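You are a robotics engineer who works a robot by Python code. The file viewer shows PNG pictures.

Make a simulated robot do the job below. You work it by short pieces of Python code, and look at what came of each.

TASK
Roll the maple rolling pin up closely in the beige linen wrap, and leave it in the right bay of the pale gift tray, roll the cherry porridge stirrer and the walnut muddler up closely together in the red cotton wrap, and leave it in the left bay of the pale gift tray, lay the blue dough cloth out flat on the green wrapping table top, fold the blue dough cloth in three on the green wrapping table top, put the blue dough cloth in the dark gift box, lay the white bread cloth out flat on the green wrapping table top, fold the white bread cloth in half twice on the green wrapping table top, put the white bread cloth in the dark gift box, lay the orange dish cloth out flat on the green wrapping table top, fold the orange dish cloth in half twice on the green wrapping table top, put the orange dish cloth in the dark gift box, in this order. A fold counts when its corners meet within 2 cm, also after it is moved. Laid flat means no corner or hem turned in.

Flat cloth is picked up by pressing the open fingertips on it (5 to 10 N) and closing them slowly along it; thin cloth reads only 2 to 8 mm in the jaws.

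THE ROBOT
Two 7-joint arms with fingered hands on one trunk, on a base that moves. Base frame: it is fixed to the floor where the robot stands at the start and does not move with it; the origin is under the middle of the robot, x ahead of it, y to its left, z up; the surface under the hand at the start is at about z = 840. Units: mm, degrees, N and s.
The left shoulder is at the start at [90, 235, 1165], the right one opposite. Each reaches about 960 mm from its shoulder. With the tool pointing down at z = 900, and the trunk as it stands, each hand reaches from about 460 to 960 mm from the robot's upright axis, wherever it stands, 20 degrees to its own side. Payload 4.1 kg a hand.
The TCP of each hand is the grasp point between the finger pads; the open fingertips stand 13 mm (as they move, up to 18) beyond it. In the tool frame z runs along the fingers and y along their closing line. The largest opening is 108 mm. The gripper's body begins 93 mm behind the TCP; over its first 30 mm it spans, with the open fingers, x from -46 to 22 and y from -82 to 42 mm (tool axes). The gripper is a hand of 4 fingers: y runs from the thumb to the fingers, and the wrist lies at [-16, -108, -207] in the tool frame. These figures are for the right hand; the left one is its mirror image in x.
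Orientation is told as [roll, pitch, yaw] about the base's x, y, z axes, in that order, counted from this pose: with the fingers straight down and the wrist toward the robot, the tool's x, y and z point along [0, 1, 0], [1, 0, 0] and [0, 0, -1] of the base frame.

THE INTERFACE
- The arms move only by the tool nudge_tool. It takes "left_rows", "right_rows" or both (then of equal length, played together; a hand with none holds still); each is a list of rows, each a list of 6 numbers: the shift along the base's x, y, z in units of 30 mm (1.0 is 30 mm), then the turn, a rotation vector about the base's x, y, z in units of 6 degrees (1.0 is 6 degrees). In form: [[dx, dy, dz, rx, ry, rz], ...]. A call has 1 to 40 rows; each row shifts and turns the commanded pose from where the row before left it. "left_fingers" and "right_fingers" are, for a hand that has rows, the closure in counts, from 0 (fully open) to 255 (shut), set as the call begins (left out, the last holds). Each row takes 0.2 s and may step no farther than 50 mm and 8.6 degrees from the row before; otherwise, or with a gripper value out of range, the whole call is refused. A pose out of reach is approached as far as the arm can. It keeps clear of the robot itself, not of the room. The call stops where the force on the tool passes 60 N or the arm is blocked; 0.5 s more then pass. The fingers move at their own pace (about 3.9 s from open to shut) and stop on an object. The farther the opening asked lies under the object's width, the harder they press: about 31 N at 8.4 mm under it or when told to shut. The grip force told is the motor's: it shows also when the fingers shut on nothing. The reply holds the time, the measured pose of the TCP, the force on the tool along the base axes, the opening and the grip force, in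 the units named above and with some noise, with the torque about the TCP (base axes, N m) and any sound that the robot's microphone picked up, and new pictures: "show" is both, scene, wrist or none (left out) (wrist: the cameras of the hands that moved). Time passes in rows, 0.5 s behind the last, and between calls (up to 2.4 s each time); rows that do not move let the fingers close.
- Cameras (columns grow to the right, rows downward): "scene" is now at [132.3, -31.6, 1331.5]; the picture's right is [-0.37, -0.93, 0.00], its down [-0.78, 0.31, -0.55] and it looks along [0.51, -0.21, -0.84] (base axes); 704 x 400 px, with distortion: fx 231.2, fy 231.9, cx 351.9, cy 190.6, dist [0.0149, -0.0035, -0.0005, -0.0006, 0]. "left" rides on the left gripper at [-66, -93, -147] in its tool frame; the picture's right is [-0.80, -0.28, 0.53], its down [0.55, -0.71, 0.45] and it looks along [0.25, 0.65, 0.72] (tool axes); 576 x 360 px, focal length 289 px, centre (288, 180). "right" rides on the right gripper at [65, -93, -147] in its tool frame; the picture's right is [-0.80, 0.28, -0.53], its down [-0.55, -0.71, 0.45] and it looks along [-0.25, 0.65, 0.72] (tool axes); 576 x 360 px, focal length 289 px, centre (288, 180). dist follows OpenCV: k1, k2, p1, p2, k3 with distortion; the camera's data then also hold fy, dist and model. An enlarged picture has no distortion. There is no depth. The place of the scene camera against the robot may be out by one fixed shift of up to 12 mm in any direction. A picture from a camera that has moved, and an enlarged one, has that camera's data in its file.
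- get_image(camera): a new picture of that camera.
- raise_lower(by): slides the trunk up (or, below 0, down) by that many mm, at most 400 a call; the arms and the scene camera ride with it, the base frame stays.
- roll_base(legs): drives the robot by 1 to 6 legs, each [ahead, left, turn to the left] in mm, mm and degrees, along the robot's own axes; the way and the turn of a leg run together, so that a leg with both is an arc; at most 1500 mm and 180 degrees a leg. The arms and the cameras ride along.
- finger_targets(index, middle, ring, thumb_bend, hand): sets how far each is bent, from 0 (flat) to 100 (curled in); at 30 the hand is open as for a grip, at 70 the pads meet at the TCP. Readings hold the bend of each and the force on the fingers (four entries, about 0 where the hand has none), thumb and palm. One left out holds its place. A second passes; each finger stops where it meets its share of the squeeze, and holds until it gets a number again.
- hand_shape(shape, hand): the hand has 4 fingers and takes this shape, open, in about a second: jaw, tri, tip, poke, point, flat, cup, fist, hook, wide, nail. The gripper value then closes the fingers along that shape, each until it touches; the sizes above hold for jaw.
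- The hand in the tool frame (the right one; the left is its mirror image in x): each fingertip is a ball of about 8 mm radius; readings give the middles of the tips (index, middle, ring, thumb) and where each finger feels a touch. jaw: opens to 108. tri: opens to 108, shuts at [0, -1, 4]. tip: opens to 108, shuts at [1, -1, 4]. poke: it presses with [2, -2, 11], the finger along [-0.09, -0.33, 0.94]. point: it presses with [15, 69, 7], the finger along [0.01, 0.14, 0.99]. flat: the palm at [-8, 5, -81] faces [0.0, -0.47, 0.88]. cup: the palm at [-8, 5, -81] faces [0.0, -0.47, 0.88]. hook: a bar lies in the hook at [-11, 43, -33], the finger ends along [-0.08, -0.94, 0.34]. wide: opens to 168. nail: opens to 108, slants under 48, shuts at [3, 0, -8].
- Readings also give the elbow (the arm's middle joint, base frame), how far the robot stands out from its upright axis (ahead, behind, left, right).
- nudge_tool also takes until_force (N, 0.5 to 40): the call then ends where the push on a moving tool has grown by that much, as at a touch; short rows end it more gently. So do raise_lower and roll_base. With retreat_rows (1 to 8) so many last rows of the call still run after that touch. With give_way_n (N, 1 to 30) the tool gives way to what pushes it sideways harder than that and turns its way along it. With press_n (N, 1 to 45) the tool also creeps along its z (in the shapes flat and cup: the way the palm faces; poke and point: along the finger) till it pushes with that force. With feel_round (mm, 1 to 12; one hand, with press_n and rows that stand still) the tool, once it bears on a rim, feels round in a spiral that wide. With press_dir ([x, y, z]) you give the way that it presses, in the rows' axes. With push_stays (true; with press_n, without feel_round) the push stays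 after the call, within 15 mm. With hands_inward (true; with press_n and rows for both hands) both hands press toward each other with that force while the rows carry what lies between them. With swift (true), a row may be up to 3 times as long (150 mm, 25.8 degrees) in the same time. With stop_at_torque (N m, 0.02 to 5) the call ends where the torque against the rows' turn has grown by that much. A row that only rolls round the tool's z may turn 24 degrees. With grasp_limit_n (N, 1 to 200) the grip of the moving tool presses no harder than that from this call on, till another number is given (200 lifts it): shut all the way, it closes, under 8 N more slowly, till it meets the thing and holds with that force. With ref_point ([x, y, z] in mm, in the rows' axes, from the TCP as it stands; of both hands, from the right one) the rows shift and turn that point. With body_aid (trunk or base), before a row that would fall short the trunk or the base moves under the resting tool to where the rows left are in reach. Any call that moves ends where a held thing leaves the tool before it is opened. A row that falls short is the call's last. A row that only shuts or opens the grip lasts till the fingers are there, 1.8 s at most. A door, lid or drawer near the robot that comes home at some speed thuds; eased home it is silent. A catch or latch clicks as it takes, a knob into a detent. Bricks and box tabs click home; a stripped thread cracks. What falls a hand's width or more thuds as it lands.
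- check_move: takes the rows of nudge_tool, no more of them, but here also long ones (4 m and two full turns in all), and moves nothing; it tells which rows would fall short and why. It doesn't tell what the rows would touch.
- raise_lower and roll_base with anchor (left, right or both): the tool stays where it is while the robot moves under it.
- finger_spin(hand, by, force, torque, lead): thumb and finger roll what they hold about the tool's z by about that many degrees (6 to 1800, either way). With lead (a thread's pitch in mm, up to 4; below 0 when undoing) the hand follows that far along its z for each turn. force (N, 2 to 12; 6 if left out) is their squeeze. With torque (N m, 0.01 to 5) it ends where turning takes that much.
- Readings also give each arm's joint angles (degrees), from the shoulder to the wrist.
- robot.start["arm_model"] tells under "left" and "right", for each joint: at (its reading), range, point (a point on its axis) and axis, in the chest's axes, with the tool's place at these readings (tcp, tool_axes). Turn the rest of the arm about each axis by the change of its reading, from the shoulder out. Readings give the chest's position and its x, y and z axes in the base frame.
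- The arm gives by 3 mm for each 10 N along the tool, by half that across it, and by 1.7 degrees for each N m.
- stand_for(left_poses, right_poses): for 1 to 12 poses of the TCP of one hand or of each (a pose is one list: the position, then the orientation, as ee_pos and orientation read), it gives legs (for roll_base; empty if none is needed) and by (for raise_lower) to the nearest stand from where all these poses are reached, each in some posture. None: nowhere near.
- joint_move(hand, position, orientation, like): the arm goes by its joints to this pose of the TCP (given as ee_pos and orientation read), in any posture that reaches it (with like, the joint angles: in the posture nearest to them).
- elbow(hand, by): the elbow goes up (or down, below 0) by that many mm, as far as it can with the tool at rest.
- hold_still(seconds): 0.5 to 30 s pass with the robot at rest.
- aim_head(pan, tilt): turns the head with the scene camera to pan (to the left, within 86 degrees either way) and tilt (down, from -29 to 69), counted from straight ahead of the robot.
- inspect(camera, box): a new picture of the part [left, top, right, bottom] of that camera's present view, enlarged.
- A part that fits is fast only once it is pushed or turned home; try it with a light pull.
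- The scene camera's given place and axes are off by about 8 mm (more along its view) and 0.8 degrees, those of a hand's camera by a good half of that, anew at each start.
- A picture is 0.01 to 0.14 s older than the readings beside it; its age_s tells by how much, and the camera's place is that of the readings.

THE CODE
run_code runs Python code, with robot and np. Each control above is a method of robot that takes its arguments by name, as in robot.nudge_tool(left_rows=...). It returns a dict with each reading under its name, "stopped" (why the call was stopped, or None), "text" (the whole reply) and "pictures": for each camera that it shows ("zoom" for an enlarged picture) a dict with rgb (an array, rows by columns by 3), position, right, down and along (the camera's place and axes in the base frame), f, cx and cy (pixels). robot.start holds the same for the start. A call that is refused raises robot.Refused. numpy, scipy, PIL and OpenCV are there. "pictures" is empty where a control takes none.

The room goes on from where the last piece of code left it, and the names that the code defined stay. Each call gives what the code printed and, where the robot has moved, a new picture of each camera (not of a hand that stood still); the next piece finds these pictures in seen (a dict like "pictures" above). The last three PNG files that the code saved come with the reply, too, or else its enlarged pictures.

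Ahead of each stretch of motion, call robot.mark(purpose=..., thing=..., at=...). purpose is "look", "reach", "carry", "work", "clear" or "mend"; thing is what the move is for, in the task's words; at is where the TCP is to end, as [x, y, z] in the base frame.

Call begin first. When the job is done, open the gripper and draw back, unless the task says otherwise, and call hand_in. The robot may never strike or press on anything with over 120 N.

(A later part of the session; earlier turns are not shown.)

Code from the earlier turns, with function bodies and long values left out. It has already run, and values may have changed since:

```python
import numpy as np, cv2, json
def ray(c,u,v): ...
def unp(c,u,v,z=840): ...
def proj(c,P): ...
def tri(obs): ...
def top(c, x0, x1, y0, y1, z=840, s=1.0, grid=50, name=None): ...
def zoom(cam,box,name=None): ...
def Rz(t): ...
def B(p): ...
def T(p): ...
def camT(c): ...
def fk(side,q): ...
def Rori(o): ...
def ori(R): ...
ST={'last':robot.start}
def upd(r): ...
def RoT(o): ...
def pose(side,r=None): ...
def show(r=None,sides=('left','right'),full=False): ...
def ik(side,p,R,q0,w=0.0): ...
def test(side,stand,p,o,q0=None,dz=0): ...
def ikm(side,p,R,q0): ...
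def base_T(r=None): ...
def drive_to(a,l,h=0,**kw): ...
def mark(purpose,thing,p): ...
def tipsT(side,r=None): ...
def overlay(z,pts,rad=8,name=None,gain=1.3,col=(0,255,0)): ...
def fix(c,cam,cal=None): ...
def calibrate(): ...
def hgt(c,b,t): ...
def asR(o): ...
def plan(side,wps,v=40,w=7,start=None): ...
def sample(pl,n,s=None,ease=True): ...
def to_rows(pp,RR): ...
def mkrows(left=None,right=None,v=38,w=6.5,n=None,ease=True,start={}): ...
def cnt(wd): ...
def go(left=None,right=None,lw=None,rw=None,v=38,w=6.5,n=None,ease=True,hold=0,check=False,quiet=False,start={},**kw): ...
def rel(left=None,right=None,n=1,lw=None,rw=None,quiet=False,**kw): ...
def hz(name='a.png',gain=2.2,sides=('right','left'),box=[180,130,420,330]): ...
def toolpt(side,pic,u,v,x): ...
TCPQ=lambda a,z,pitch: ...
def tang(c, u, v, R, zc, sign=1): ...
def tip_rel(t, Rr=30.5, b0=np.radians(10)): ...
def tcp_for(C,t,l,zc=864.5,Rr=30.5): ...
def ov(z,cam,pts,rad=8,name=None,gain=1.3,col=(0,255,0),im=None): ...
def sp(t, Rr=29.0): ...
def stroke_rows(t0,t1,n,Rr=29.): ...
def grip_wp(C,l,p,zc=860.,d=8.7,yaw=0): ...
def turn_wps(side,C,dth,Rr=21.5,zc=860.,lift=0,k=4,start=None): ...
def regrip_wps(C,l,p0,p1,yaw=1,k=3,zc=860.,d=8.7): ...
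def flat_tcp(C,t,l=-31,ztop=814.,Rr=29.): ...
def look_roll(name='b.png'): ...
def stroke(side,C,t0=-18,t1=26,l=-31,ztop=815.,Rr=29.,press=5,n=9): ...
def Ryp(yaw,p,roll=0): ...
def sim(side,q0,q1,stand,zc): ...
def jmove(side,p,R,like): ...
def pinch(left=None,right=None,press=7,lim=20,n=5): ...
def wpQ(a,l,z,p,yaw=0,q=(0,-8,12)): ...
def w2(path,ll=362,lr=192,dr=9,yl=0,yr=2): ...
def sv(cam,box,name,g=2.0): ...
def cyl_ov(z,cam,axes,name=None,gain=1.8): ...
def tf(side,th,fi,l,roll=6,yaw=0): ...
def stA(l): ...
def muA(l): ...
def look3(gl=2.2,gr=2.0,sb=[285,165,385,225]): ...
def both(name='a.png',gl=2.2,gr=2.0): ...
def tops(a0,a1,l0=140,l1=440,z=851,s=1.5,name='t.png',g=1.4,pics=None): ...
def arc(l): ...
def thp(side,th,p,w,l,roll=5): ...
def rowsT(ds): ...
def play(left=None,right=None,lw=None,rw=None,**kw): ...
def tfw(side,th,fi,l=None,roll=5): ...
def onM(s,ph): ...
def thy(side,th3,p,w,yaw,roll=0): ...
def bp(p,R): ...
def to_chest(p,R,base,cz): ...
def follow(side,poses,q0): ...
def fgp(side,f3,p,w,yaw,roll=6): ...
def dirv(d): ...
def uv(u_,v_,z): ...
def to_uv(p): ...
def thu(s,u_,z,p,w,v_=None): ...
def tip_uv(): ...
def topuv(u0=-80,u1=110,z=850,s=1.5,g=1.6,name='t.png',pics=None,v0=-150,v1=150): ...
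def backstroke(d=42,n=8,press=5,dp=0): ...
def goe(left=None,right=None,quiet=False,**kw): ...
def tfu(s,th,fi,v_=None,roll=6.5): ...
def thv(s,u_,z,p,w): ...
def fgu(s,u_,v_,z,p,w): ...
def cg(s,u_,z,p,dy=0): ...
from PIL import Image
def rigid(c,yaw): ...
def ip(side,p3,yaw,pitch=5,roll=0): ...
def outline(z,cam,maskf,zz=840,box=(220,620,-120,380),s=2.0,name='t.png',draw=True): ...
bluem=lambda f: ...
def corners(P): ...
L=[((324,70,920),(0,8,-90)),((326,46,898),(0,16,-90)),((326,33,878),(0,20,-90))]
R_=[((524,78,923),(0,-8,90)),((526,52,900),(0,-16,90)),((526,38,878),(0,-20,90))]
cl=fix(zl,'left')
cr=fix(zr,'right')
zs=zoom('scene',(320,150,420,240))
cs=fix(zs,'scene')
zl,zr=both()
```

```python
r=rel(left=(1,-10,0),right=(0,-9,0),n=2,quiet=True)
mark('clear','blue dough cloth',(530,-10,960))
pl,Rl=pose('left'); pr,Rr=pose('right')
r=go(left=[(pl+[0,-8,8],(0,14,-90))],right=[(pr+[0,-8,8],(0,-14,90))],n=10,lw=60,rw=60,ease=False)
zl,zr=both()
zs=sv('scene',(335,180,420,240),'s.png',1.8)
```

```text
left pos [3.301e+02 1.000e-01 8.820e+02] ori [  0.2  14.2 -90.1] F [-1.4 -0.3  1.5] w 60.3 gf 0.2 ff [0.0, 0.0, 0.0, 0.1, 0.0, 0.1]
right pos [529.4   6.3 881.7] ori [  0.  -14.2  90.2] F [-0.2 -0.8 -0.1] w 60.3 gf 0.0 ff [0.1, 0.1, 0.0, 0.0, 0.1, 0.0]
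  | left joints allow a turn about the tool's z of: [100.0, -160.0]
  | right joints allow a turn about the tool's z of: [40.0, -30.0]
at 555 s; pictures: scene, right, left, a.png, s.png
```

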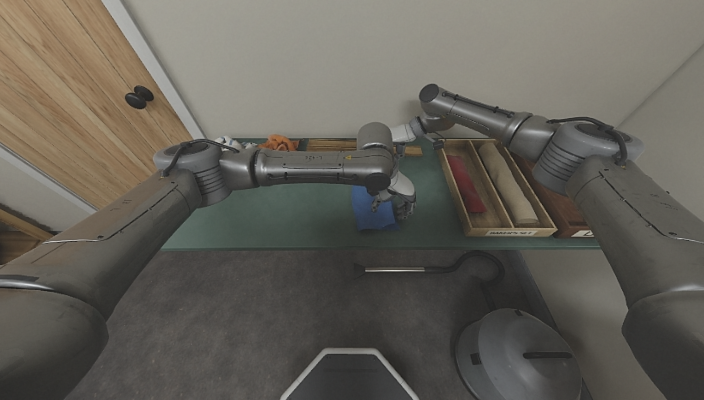

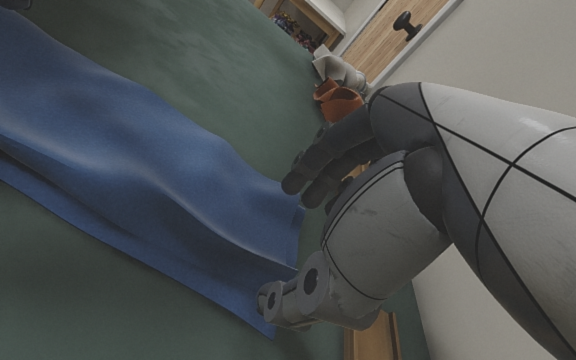

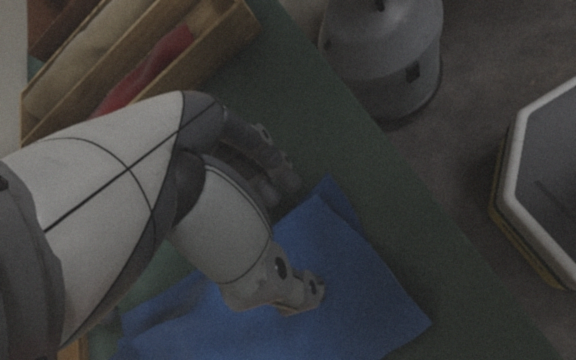

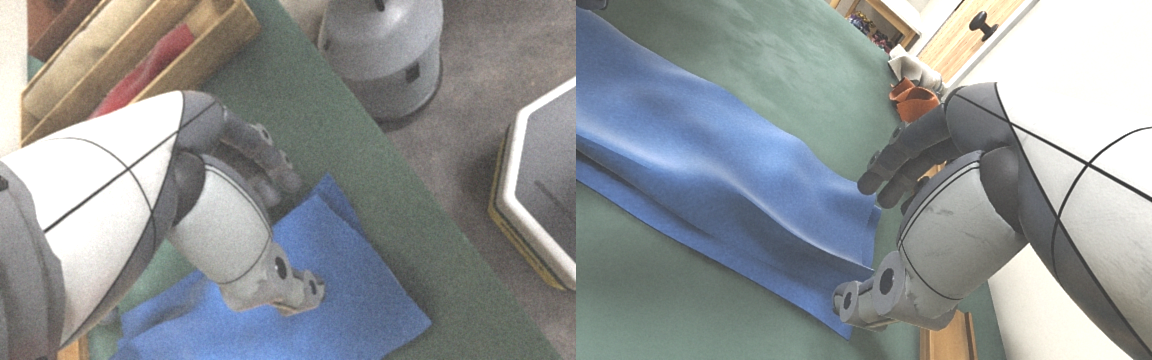

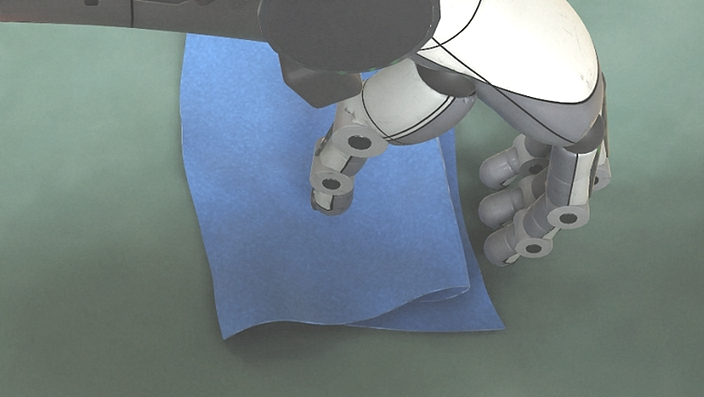

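```python
L=[((330,10,915),(0,8,-88)),((340,230,960),(0,0,-60))]
R_=[((529,0,915),(0,-8,88)),((500,-130,970),(0,0,65))]
r=goe(left=L,right=R_)
zl,zr=both()
zs=sv('scene',(315,155,435,240),'s.png',1.8)
tops(260,600,-70,150,z=845,s=1.9,g=1.3)
```

```text
left pos [340.5 231.  959.9] ori [  0.1   0.1 -59.9] F [-2.1 -1.1  1.2] w 60.3 gf 0.1 ff [0.0, 0.1, 0.1, 0.0, 0.0, 0.0]
right pos [ 499.4 -129.2  970.5] ori [-0.3  0.4 65.1] F [ 0.5 -0.9 -0.3] w 60.3 gf 0.1 ff [0.0, 0.0, 0.1, 0.1, 0.0, 0.0]
  | left joints allow a turn about the tool's z of: [210.0, -130.0]
  | right joints allow a turn about the tool's z of: [10.0, -150.0]
at 557 s; pictures: scene, right, left, a.png, s.png, t.png
```

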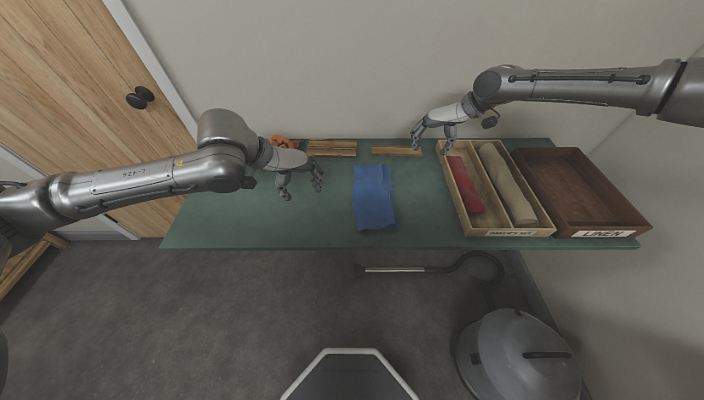

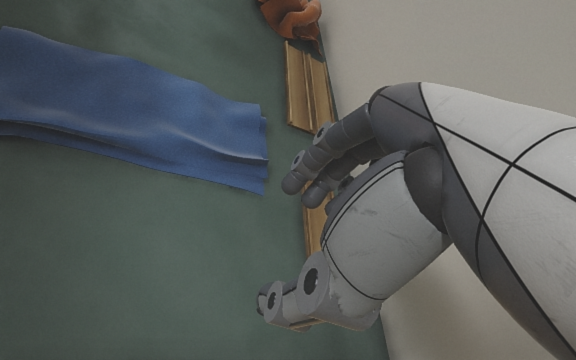

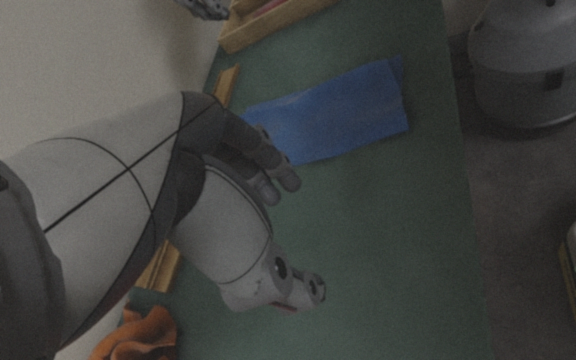

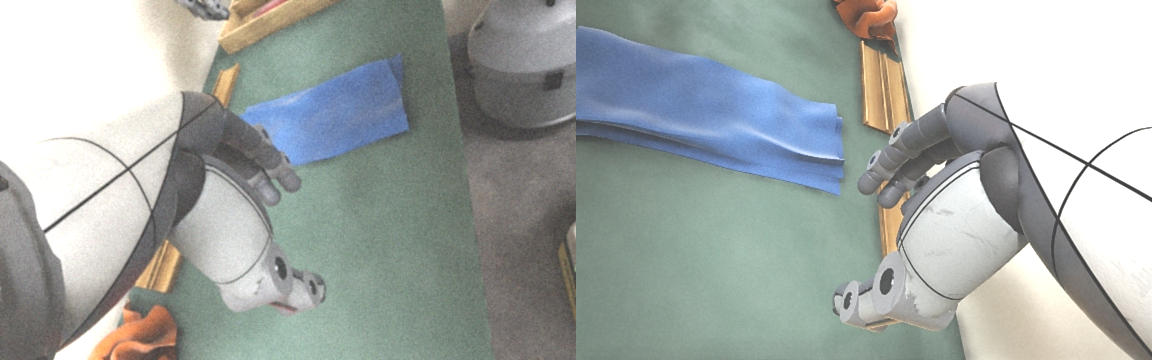

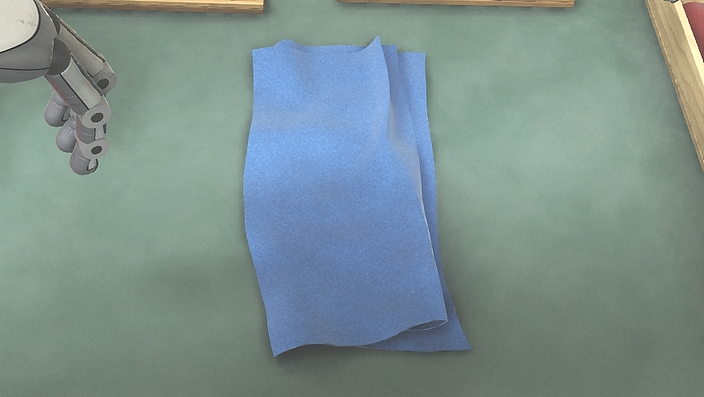

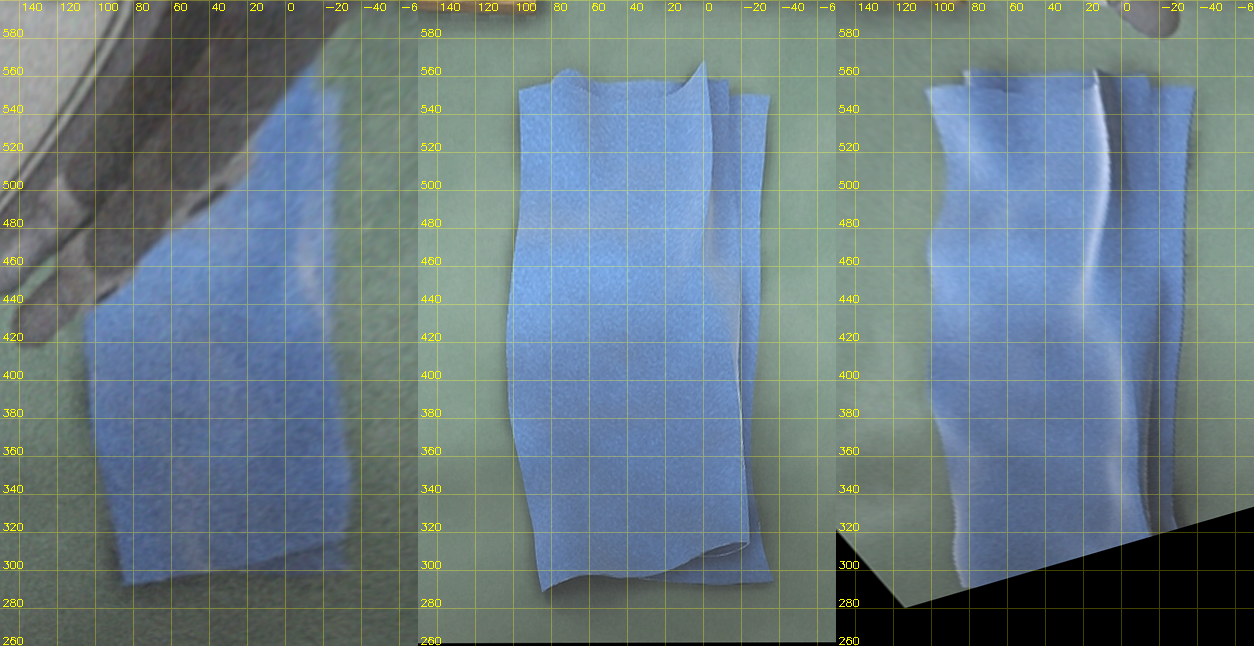

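```python
zA=sv('right',(190,90,300,205),'r.png',2.3)
zB=sv('scene',(350,155,400,183),'s.png',1.8)
zC=sv('scene',(352,210,402,238),'l.png',1.8)
zD=zoom('left',(350,45,446,140))
```

```text
at 557 s; pictures: r.png, s.png, l.png
```

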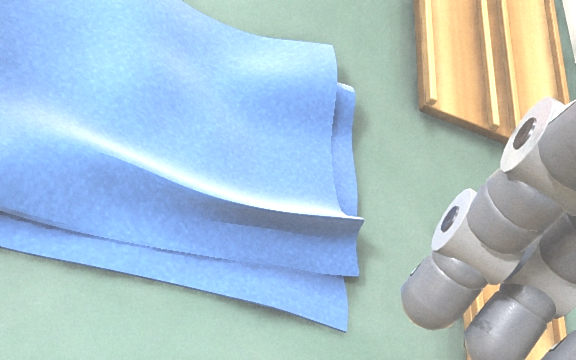

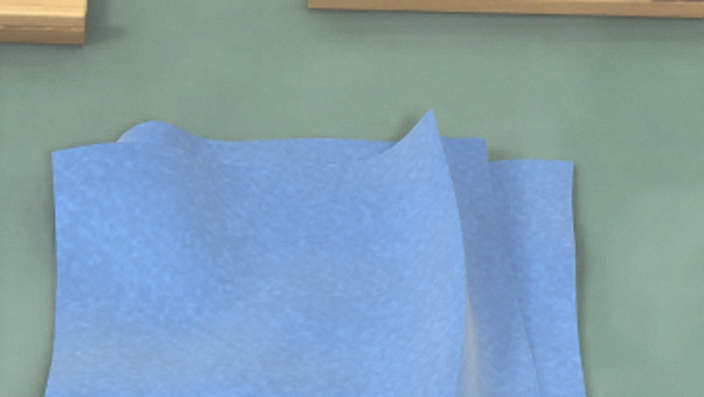

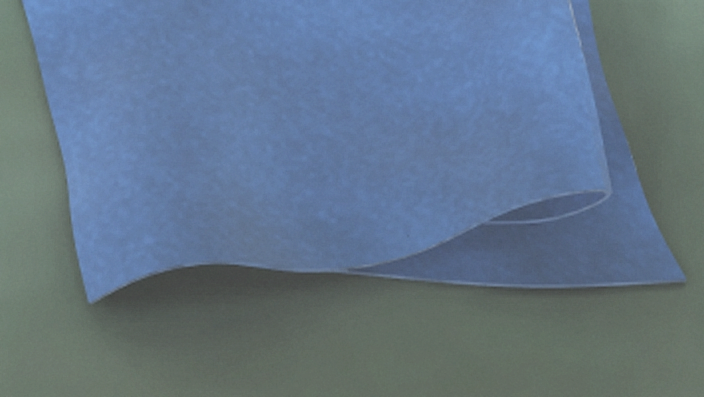

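```python
cA=fix(zA,'right'); cB=fix(zB,'scene'); cC=fix(zC,'scene'); cD=fix(zD,'left')
for k,(a,b) in {'topcorner':((332,45),(52,152)),'loop':((354,90),(150,121)),'ridge':((363,219),(431,109)),'crease':((358,276),(486,139)),'FR':((346,331),(573,161))}.items():
    P,e=tri([(cA,*a),(cB,*b)]); print(k,P.round(1),e)
Image.fromarray(np.clip(zD['rgb']*3.3,0,255).astype(np.uint8)).save('l.png')
cl=fix(zl,'left')
for k,(a,b) in {'topcorner':((408,130),(90,303)),'crease':((387,58),(610,194)),'NR':((400,54),(685,282))}.items():
    P,e=tri([(cl,*a),(cC,*b)]); print(k,P.round(1),e)
```

```text
topcorner [550.3  96.9 848.4] [array([-2.7,  1.2]), array([-1.4, -5.1])]
loop [558.2  72.1 851.7] [array([-2.9,  1.3]), array([-1.4, -5.2])]
ridge [555.    1.7 859. ] [array([-2.5,  1.2]), array([-1.3, -4. ])]
crease [560.4 -14.3 843.3] [array([-2.8,  1.4]), array([-1.6, -4.5])]
FR [556.7 -36.8 838.9] [array([-2.4,  1.3]), array([-1.5, -3.7])]
topcorner [292.2  83.5 840.6] [array([1.3, 0.6]), array([ 2.8, -6.8])]
crease [312.6 -23.9 850.3] [array([1.2, 0.4]), array([ 1.8, -7.4])]
NR [300.5 -40.3 835.6] [array([1.3, 0.4]), array([ 2.2, -8.1])]
at 557 s; pictures: l.png
```

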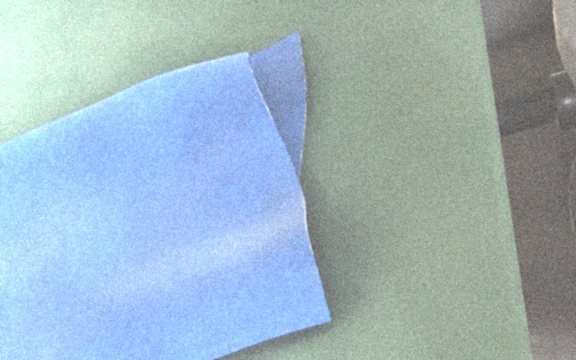

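```python
mark('mend','blue dough cloth',(535,5,859))
R_=[((530,-15,915),(0,-2,85)),((535,5,880),(0,-3,90)),((535,5,866),(0,-3,90))]
r=goe(right=R_,rw=22,v=25)
print(tipsT('right').round(1))
zA=sv('right',(170,150,350,320),'r.png',2.4)
zB=zoom('scene',(345,145,410,185)); Image.fromarray(ov(zB,'scene',list(tipsT('right')),gain=1.8)).save('s.png')
```

```text
right pos [535.5   4.2 865.8] ori [ 0.2 -3.1 89.9] F [ 0.5 -0.8  1.2] w 21.3 gf 0.0 ff [0.0, 0.0, 0.0, 0.0, 0.0, 0.0]
  | right joints allow a turn about the tool's z of: [30.0, -20.0]
[[526.9  22.9 863.5]
 [546.1  23.6 862.2]
 [561.9  24.1 867.2]
 [537.1 -15.7 861.3]]
at 560 s; pictures: scene, right, r.png, s.png
```

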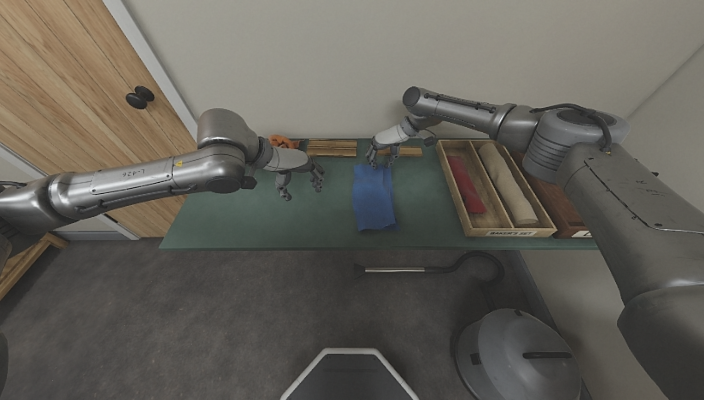

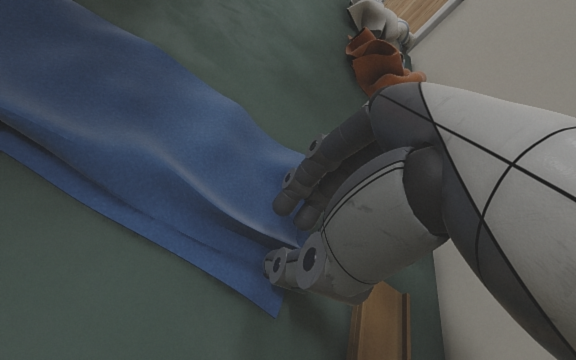

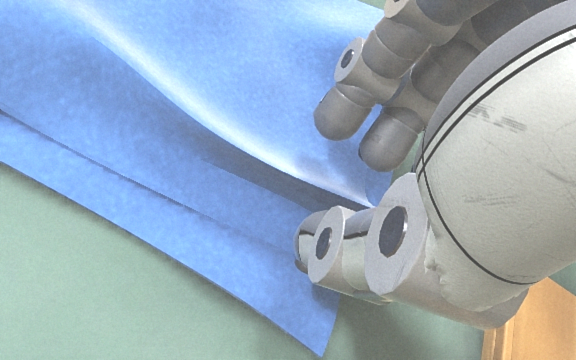

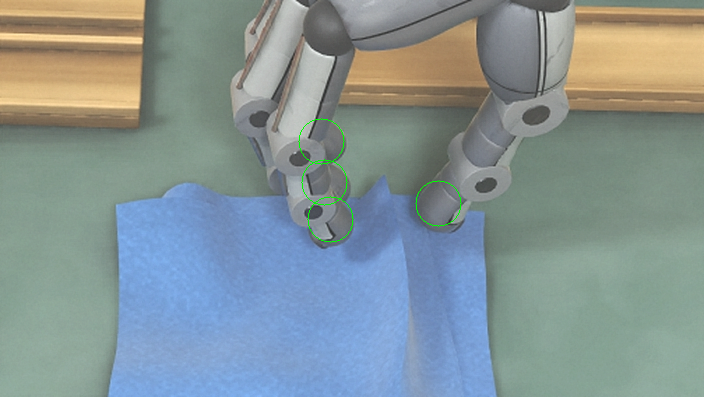

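```python
r=rel(right=(0,0,-7),n=2,quiet=True)
r=rel(right=(0,-4,0),n=5,rw=0,grasp_limit_n=20); show(r,['right'],full=True)
zA=sv('right',(170,150,350,320),'r.png',2.4)
zB=sv('scene',(345,145,410,185),'s.png',1.8)
```

```text
right pos [535.7  -0.  859.1] ori [ 0.3 -3.1 89.9] F [-0.7 -0.4  1.6] w 0.0 gf 20.1 ff [0.1, 0.0, 0.0, 0.1, 0.0, 0.1]
  | right joints allow a turn about the tool's z of: [30.0, -20.0]
right pos [535.7  -0.  859.1] ori [ 0.3 -3.1 89.9] F [-0.7 -0.4  1.6] w 0.0 gf 20.1 ff [0.1, 0.0, 0.0, 0.1, 0.0, 0.1]
   q [71.9, 35.0, -76.5, 59.4, 122.6, -56.0, -67.9] elbow [ 251. -245. 1180.] tips [[523.6, 1.7, 855.0], [541.8, 6.1, 853.6], [562.8, -0.2, 858.3], [534.8, -6.4, 854.3]]
  | right joints allow a turn about the tool's z of: [30.0, -20.0]
at 564 s; pictures: scene, right, r.png, s.png
```

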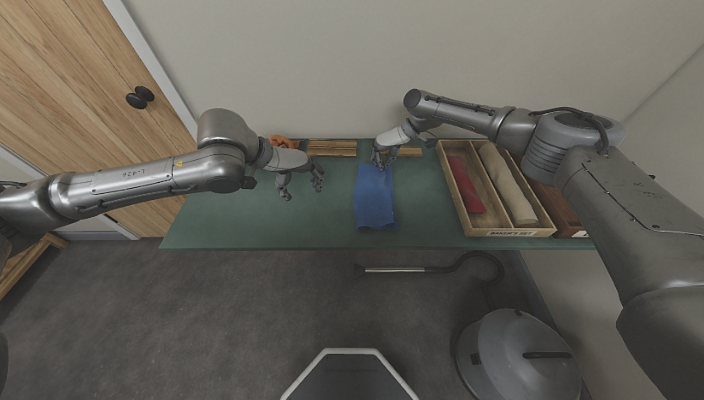

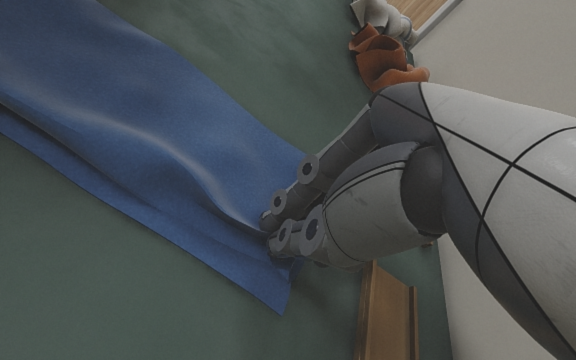

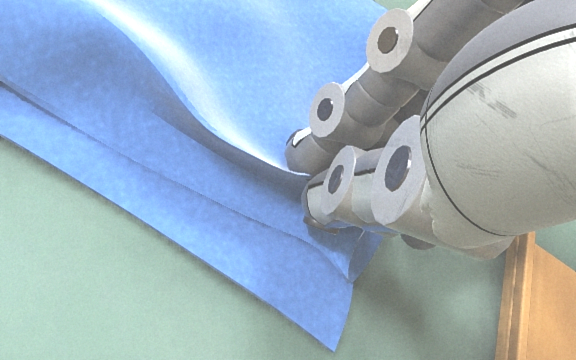

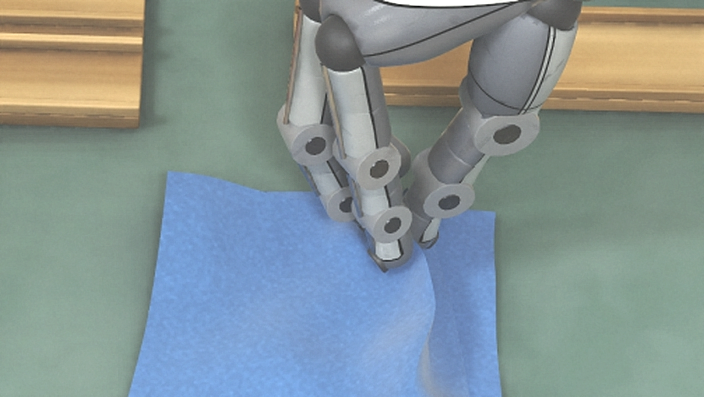

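```python
pr,Rr=pose('right')
r=go(right=[(pr+[-2,-12,8],(0,0,90)),(pr+[-3,-28,4],(0,4,90))],v=7)
zA=sv('right',(150,140,350,330),'r.png',2.4)
zs=zoom('scene',(315,150,435,240)); cs=fix(zs,'scene')
Image.fromarray(top(cs,260,600,-90,150,z=843,s=2.4,grid=20)).save('t.png')
```

```text
right pos [532.9 -28.4 863. ] ori [-0.2  4.1 89.9] F [ 0.1 -1.5  0.1] w 0.0 gf 19.9 ff [0.1, 0.0, 0.1, 0.0, 0.1, 0.1]
  | right joints allow a turn about the tool's z of: [30.0, -30.0]
at 565 s; pictures: scene, right, r.png, t.png
```

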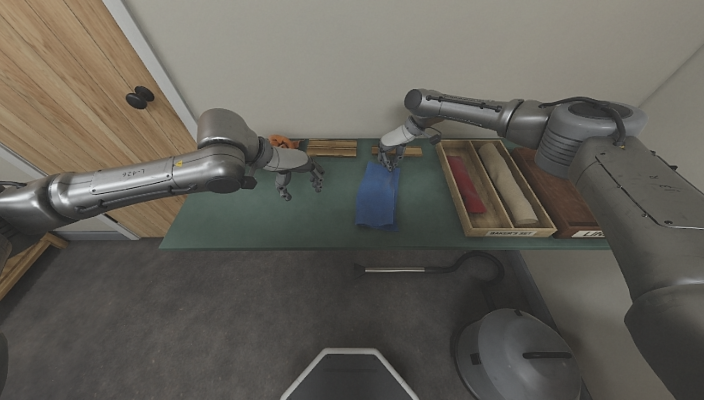

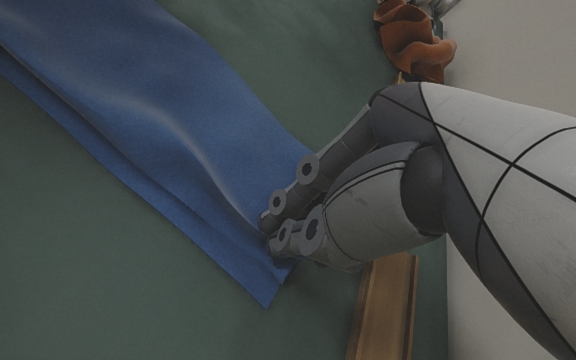

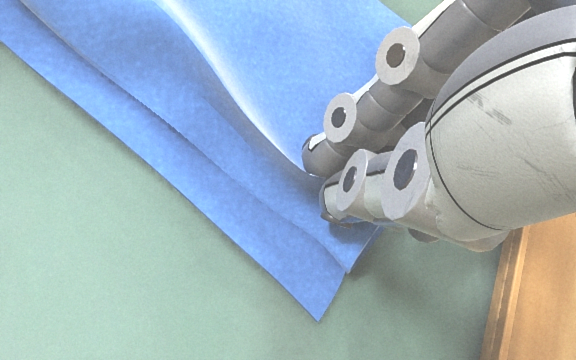

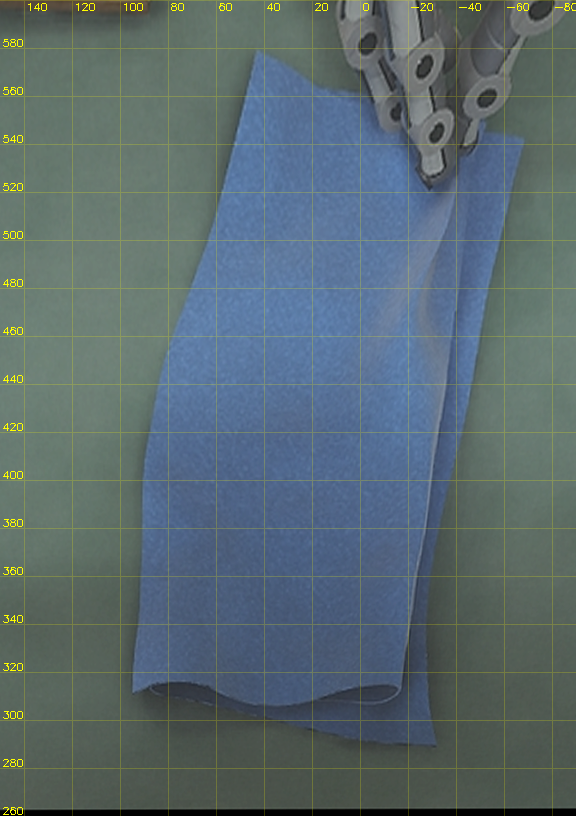

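```python
mark('mend','blue dough cloth',(520,130,870))
r=upd(robot.hand_shape(shape='point',hand='left'))
pr,Rr=pose('right')
L=[ip('left',(500,120,920),-60,-4),ip('left',(545,72,878),-65,-8)]
R_=[(pr+[0,0,0],(0,4,90)),(pr+[-2,2,26],(0,0,90))]
r=go(left=L,right=R_,v=25)
zl,zr=both()
zs=sv('scene',(325,140,435,240),'s.png',1.8)
```

```text
left pos [530.1 139.2 867.3] ori [ -0.2  -8.1 -65.1] F [-0.7  0.7  0.7] w 0.0 gf 0.0 ff [0.0, 0.0, 0.1, 0.0, 0.0, 0.1]
right pos [530.4 -25.8 888.2] ori [-0.1 -0.1 90. ] F [ 0.4 -0.2 -0.8] w 0.0 gf 20.2 ff [0.0, 0.1, 0.0, 0.0, 0.1, 0.0]
  | left joints allow a turn about the tool's z of: [60.0, -170.0]
  | right joints allow a turn about the tool's z of: [30.0, -30.0]
at 571 s; pictures: scene, right, left, a.png, s.png
```

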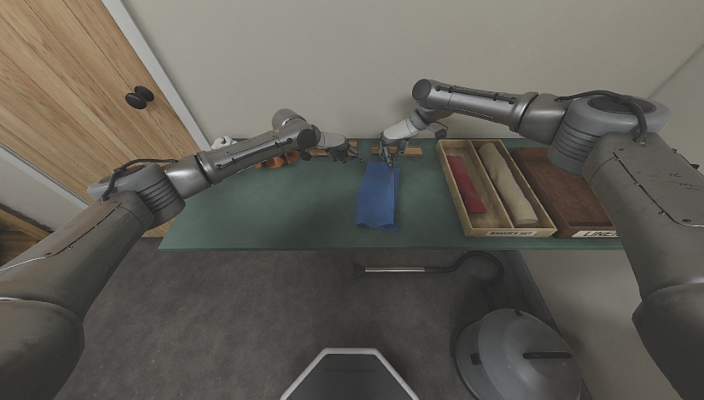

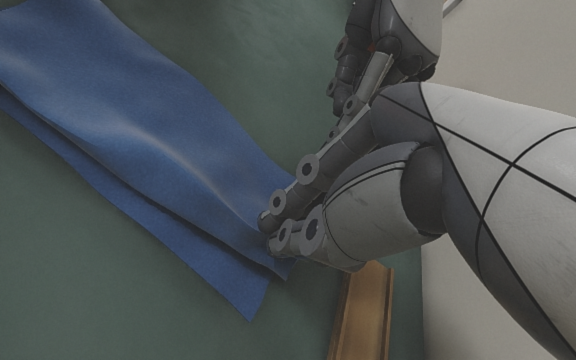

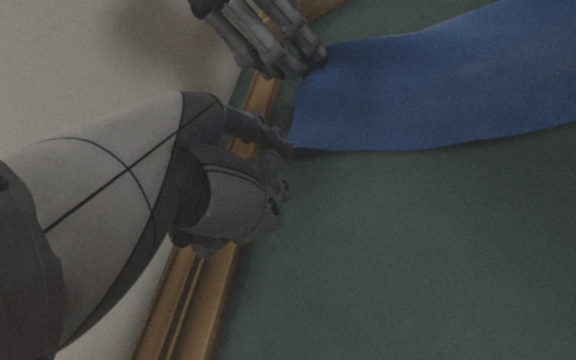

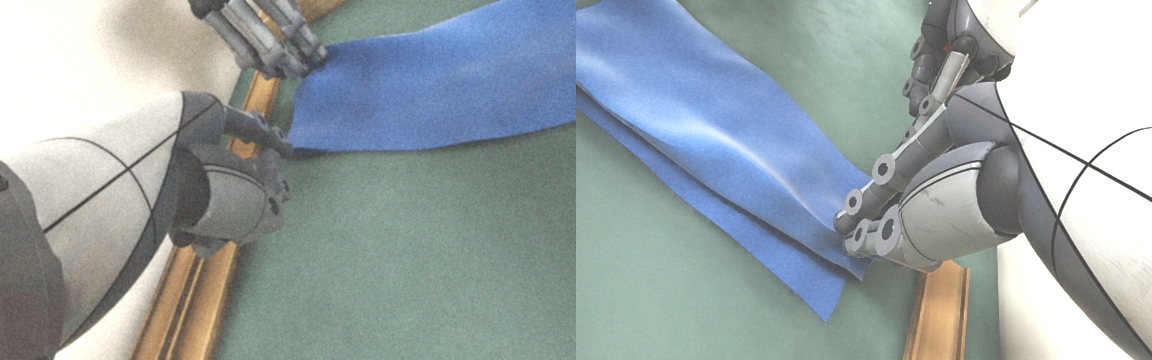

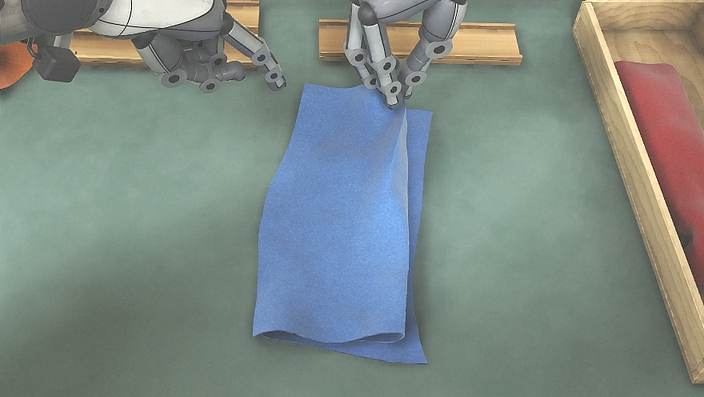

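```python
z1=sv('left',(270,90,400,180),'l.png',3.4)
zA=sv('right',(170,170,350,335),'r.png',2.4)
cs=fix(zs,'scene'); c1=fix(z1,'left'); cl=fix(zl,'left'); cr=fix(zr,'right')
print(tri([(cs,304,84),(cl,291,146)]), unp(cs,433,113,840), unp(cr,251,322,840))
Image.fromarray(top(cs,260,600,-90,150,z=843,s=2.4,grid=20)).save('t.png')
```

```text
(array([558.03265487,  46.20086728, 856.35492586]), [array([-0.4,  3.5]), array([-3.3, -1.1])]) [542.95134971 -69.85142926 840.        ] [548.16017168 -68.97456844 840.        ]
at 571 s; pictures: l.png, r.png, t.png
```

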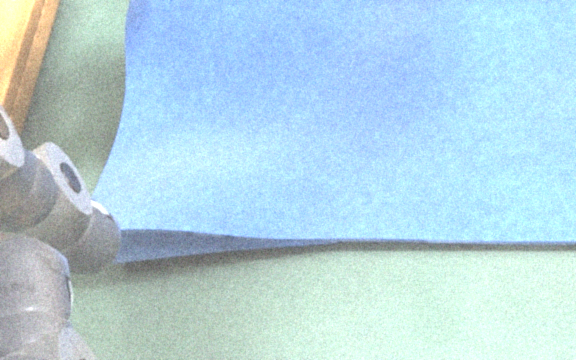

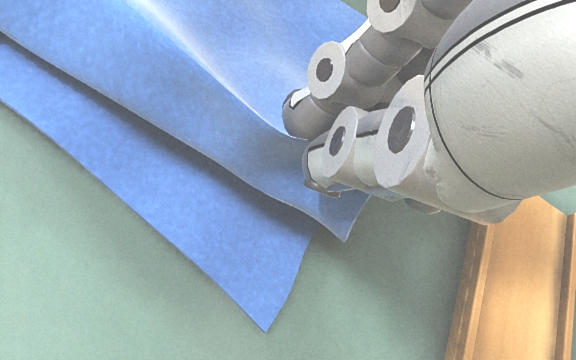

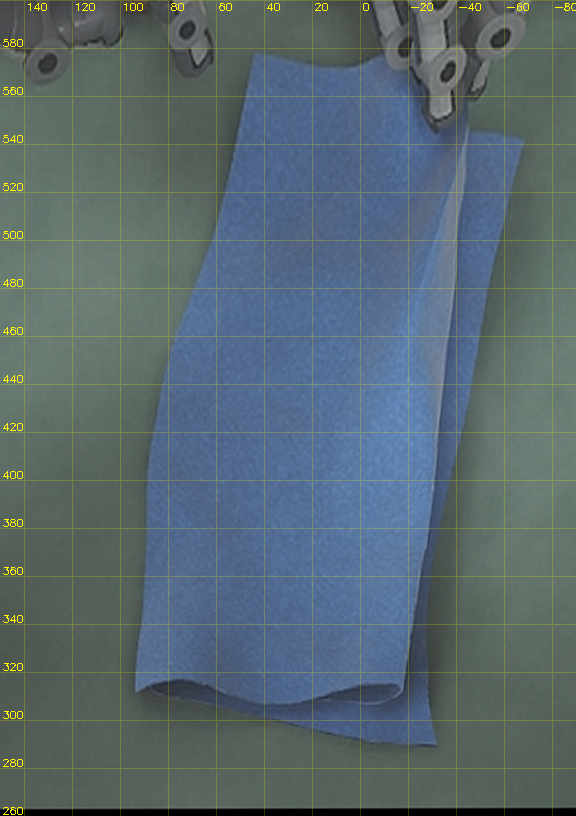

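```python
for zz in (841,846):
    print(zz,[unp(c1,u,v,zz).round(1) for u,v in ((125,262),(220,253),(330,243))])
# top hem: intersect left rays with scene silhouette
z3=zoom('scene',(345,150,415,195)); c3=fix(z3,'scene')
f=z3['rgb'].astype(float); m=bluem(f)
sil=[(np.argmax(m[v]),v) for v in range(m.shape[0]) if m[v].sum()>60]
sil=np.array(sil,float)
for u,v in ((125,230),(220,235),(330,240),(450,241),(570,242)):
    best=min(((np.linalg.norm(sil-proj(c3,unp(c1,u,v,zz)),axis=1).min(),zz) for zz in np.arange(838,880,.5)))
    print((u,v),best,unp(c1,u,v,best[1]).round(1))
Image.fromarray(np.clip(z3['rgb']*1.8,0,255).astype(np.uint8)).save('s.png')
print(tipsT('left').round(1),tipsT('right').round(1))
```

```text
841 [array([561.3,  45.7, 841. ]), array([534.9,  52.3, 841. ]), array([508.3,  59.2, 841. ])]
846 [array([557.,  51., 846.]), array([531.4,  57.5, 846. ]), array([505.7,  64.1, 846. ])]
(125, 230) (np.float64(0.3861068503160355), np.float64(852.0)) [553.6  47.5 852. ]
(220, 235) (np.float64(0.7062974394048297), np.float64(846.5)) [531.6  52.7 846.5]
(330, 240) (np.float64(0.5602142937813637), np.float64(841.5)) [508.1  58.8 841.5]
(450, 241) (np.float64(0.35959076179477173), np.float64(841.0)) [483.5  67.8 841. ]
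(570, 242) (np.float64(0.5584077122120504), np.float64(841.0)) [462.3  75.8 841. ]
[[544.7  72.4 876.8]
 [532.8 158.3 925.7]
 [546.1 168.3 932.1]
 [532.8 107.8 901. ]] [[516.9 -25.1 884.2]
 [537.3 -21.3 881.8]
 [557.5 -26.  887.6]
 [529.7 -32.4 883.7]]
at 571 s; pictures: s.png
```

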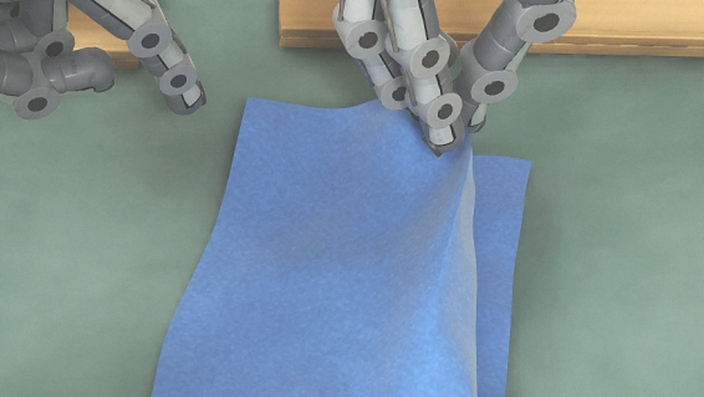

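```python
mark('mend','blue dough cloth',(330,-8,858))
r=go(left=[((440,90,935),(0,0,-80))],quiet=True)
r=upd(robot.hand_shape(shape='jaw',hand='left'))
r=goe(left=[((345,10,925),(0,3,-94)),((330,-9,885),(0,4,-97))],lw=28,n=14)
r=rel(left=(0,0,0),n=2,lw=28,quiet=True) if ST['last']['left_grip_width']>32 else r
print(tipsT('left').round(1), ST['last']['left_grip_width'])
zl,zr=both()
zs=sv('scene',(350,190,420,240),'s.png',1.9)
z1=sv('left',(260,150,440,320),'l.png',3.4)
```

```text
left pos [329.9  -9.4 884.5] ori [  0.2   4.2 -97.2] F [-0.2 -0.3  0.6] w 27.6 gf 0.0 ff [0.0, 0.0, 0.1, 0.0, 0.0, 0.0]
  | left joints allow a turn about the tool's z of: [170.0, -110.0]
[[319.  -28.6 879.1]
 [337.1 -31.9 877.8]
 [353.9 -34.4 881.9]
 [333.5  13.6 883.5]] 27.6
at 576 s; pictures: scene, left, a.png, s.png, l.png
```

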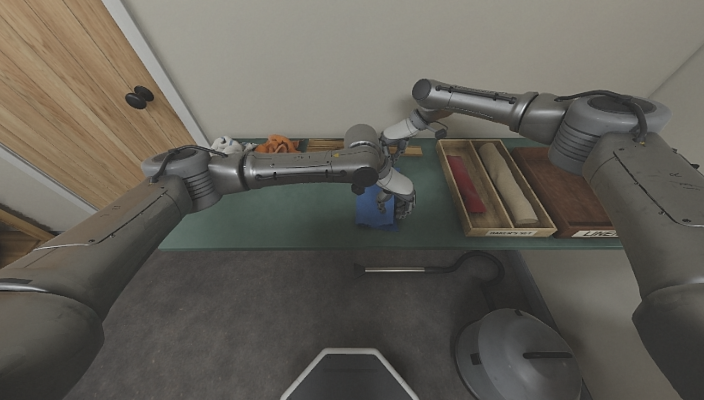

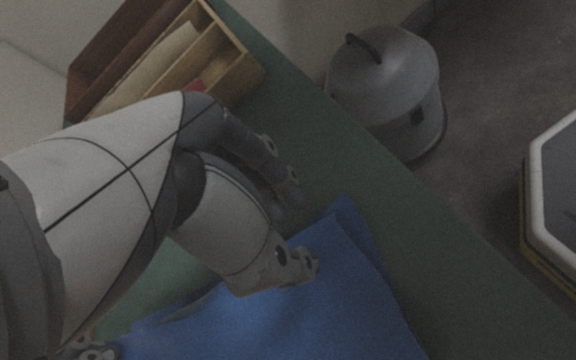

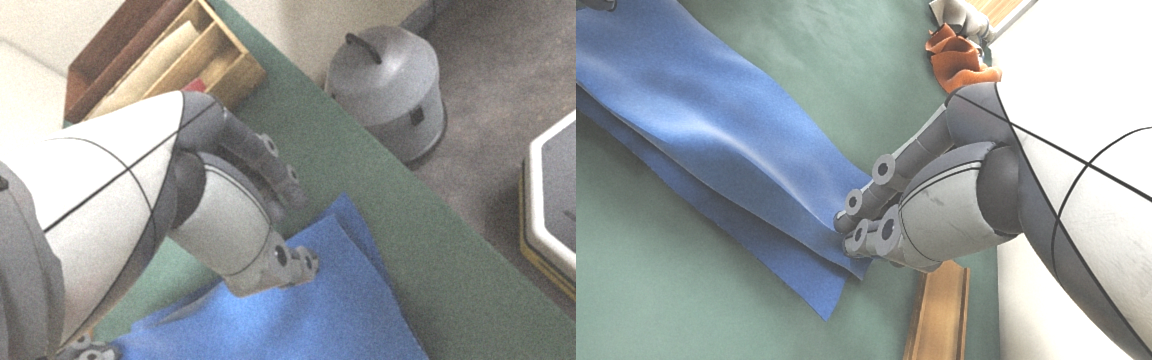

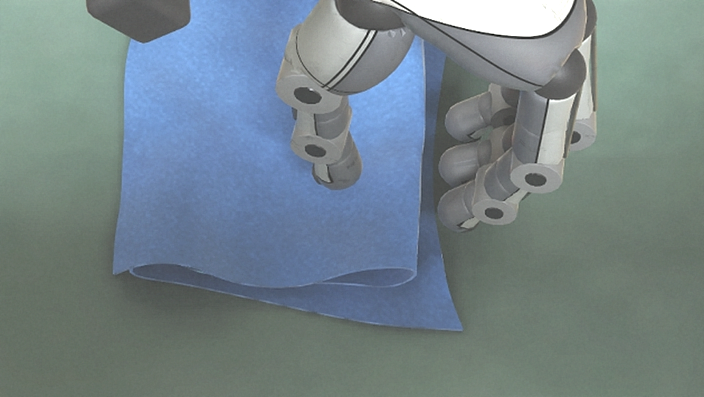

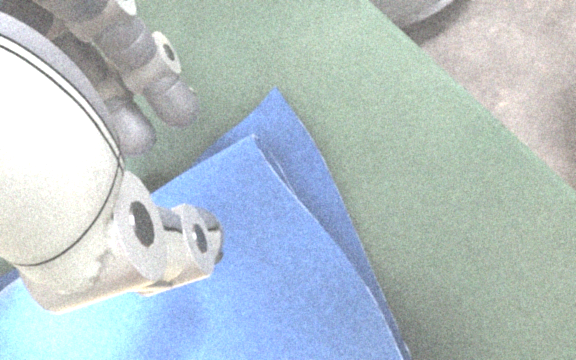

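```python
cs=fix(zs,'scene'); c1=fix(z1,'left')
print('apex',tri([(cs,417,272),(c1,255,135)])); print('NR',tri([(cs,461,330),(c1,276,87)]))
sil=np.array([(417+(424-417)*t,272+(60-272)*t) for t in np.linspace(0,1,200)])
for u,v in ((225,150),(190,170),(160,188)):
    best=min(((np.linalg.norm(sil-proj(cs,unp(c1,u,v,zz)),axis=1).min(),zz) for zz in np.arange(838,880,.5)))
    print((u,v),best,unp(c1,u,v,best[1]).round(1))
Image.fromarray(ov(zs,'scene',list(tipsT('left')),gain=1.9)).save('s.png')
```

```text
apex (array([306.07754368, -15.82817309, 853.93377505]), [array([-0.6,  0.6]), array([-0.9, -0.3])])
NR (array([291.12012806, -32.7228289 , 839.65916818]), [array([ 1.1, -1. ]), array([1.4, 0.5])])
(225, 150) (np.float64(0.21128362920009544), np.float64(855.0)) [317.3 -17.6 855. ]
(190, 170) (np.float64(0.2459626578456124), np.float64(856.0)) [331.4 -19.4 856. ]
(160, 188) (np.float64(0.20575334490099945), np.float64(856.0)) [344.3 -21.2 856. ]
at 576 s; pictures: s.png
```

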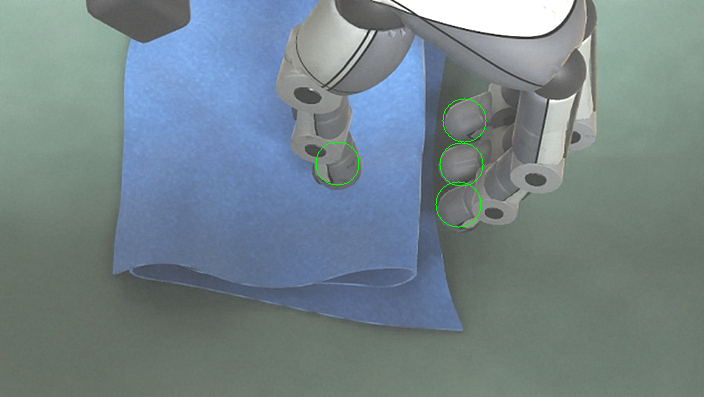

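```python
r=rel(right=(-6,14,38),n=4)
zl,zr=both()
zA=sv('right',(130,150,350,355),'r.png',2.6)
```

```text
right pos [524.3 -12.  926.9] ori [-0.2 -0.1 90. ] F [-0.5 -1.8 -0.5] w 0.0 gf 20.1 ff [0.0, 0.1, 0.0, 0.1, 0.0, 0.1]
  | right joints allow a turn about the tool's z of: [30.0, -40.0]
at 578 s; pictures: scene, right, a.png, r.png
```

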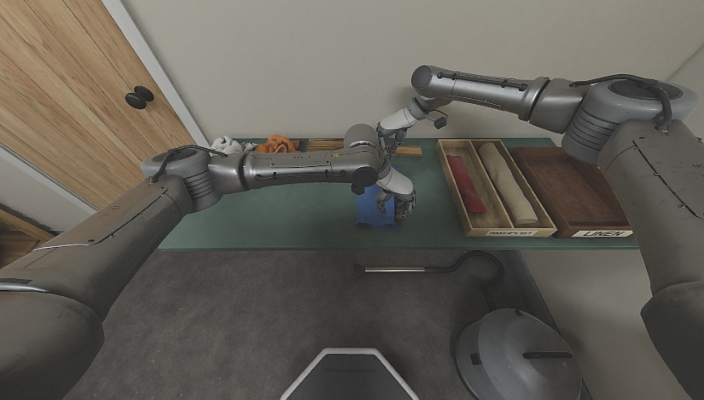

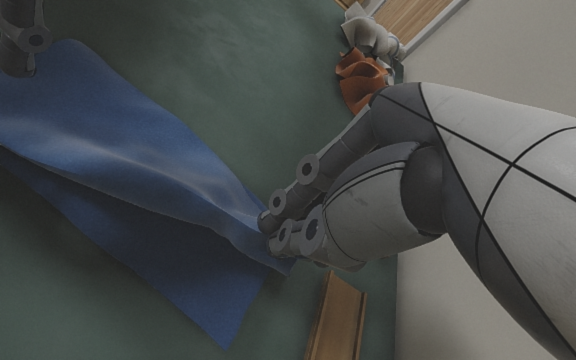

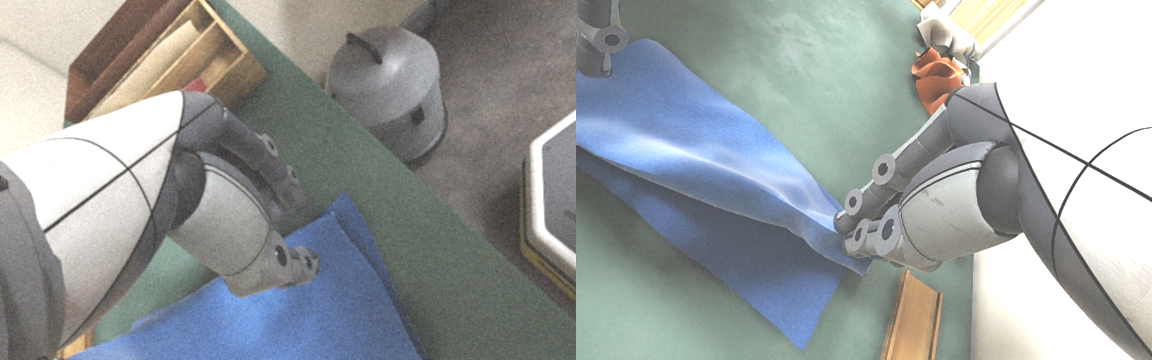

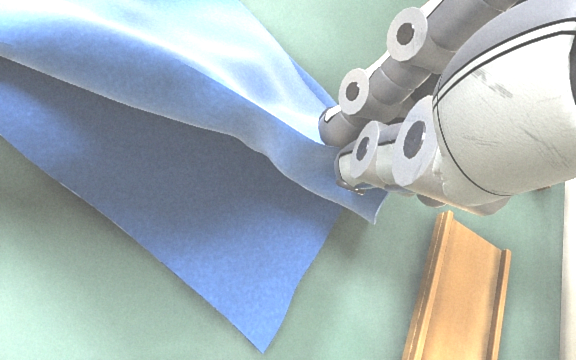

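```python
cr=fix(zr,'right'); FRc=unp(cr,228,349,840); print(FRc)
pr,Rr=pose('right')
tl=FRc[1]+25
r=go(right=[((525,tl+6,905),(0,-4,87)),((527,tl,880),(0,-6,85)),((527,tl+1,866),(0,-6,84))],v=11)
zl,zr=both()
zA=sv('right',(130,150,350,355),'r.png',2.6)
```

```text
[548.08204091 -68.13255936 840.        ]
right pos [527.  -42.3 866.7] ori [ 0.2 -6.  84.1] F [-0.2 -1.9  4.1] w 0.0 gf 20.1 ff [0.0, 0.0, 0.0, 0.0, 0.0, 0.0]
  | right joints allow a turn about the tool's z of: [30.0, -30.0]
at 580 s; pictures: scene, right, a.png, r.png
```

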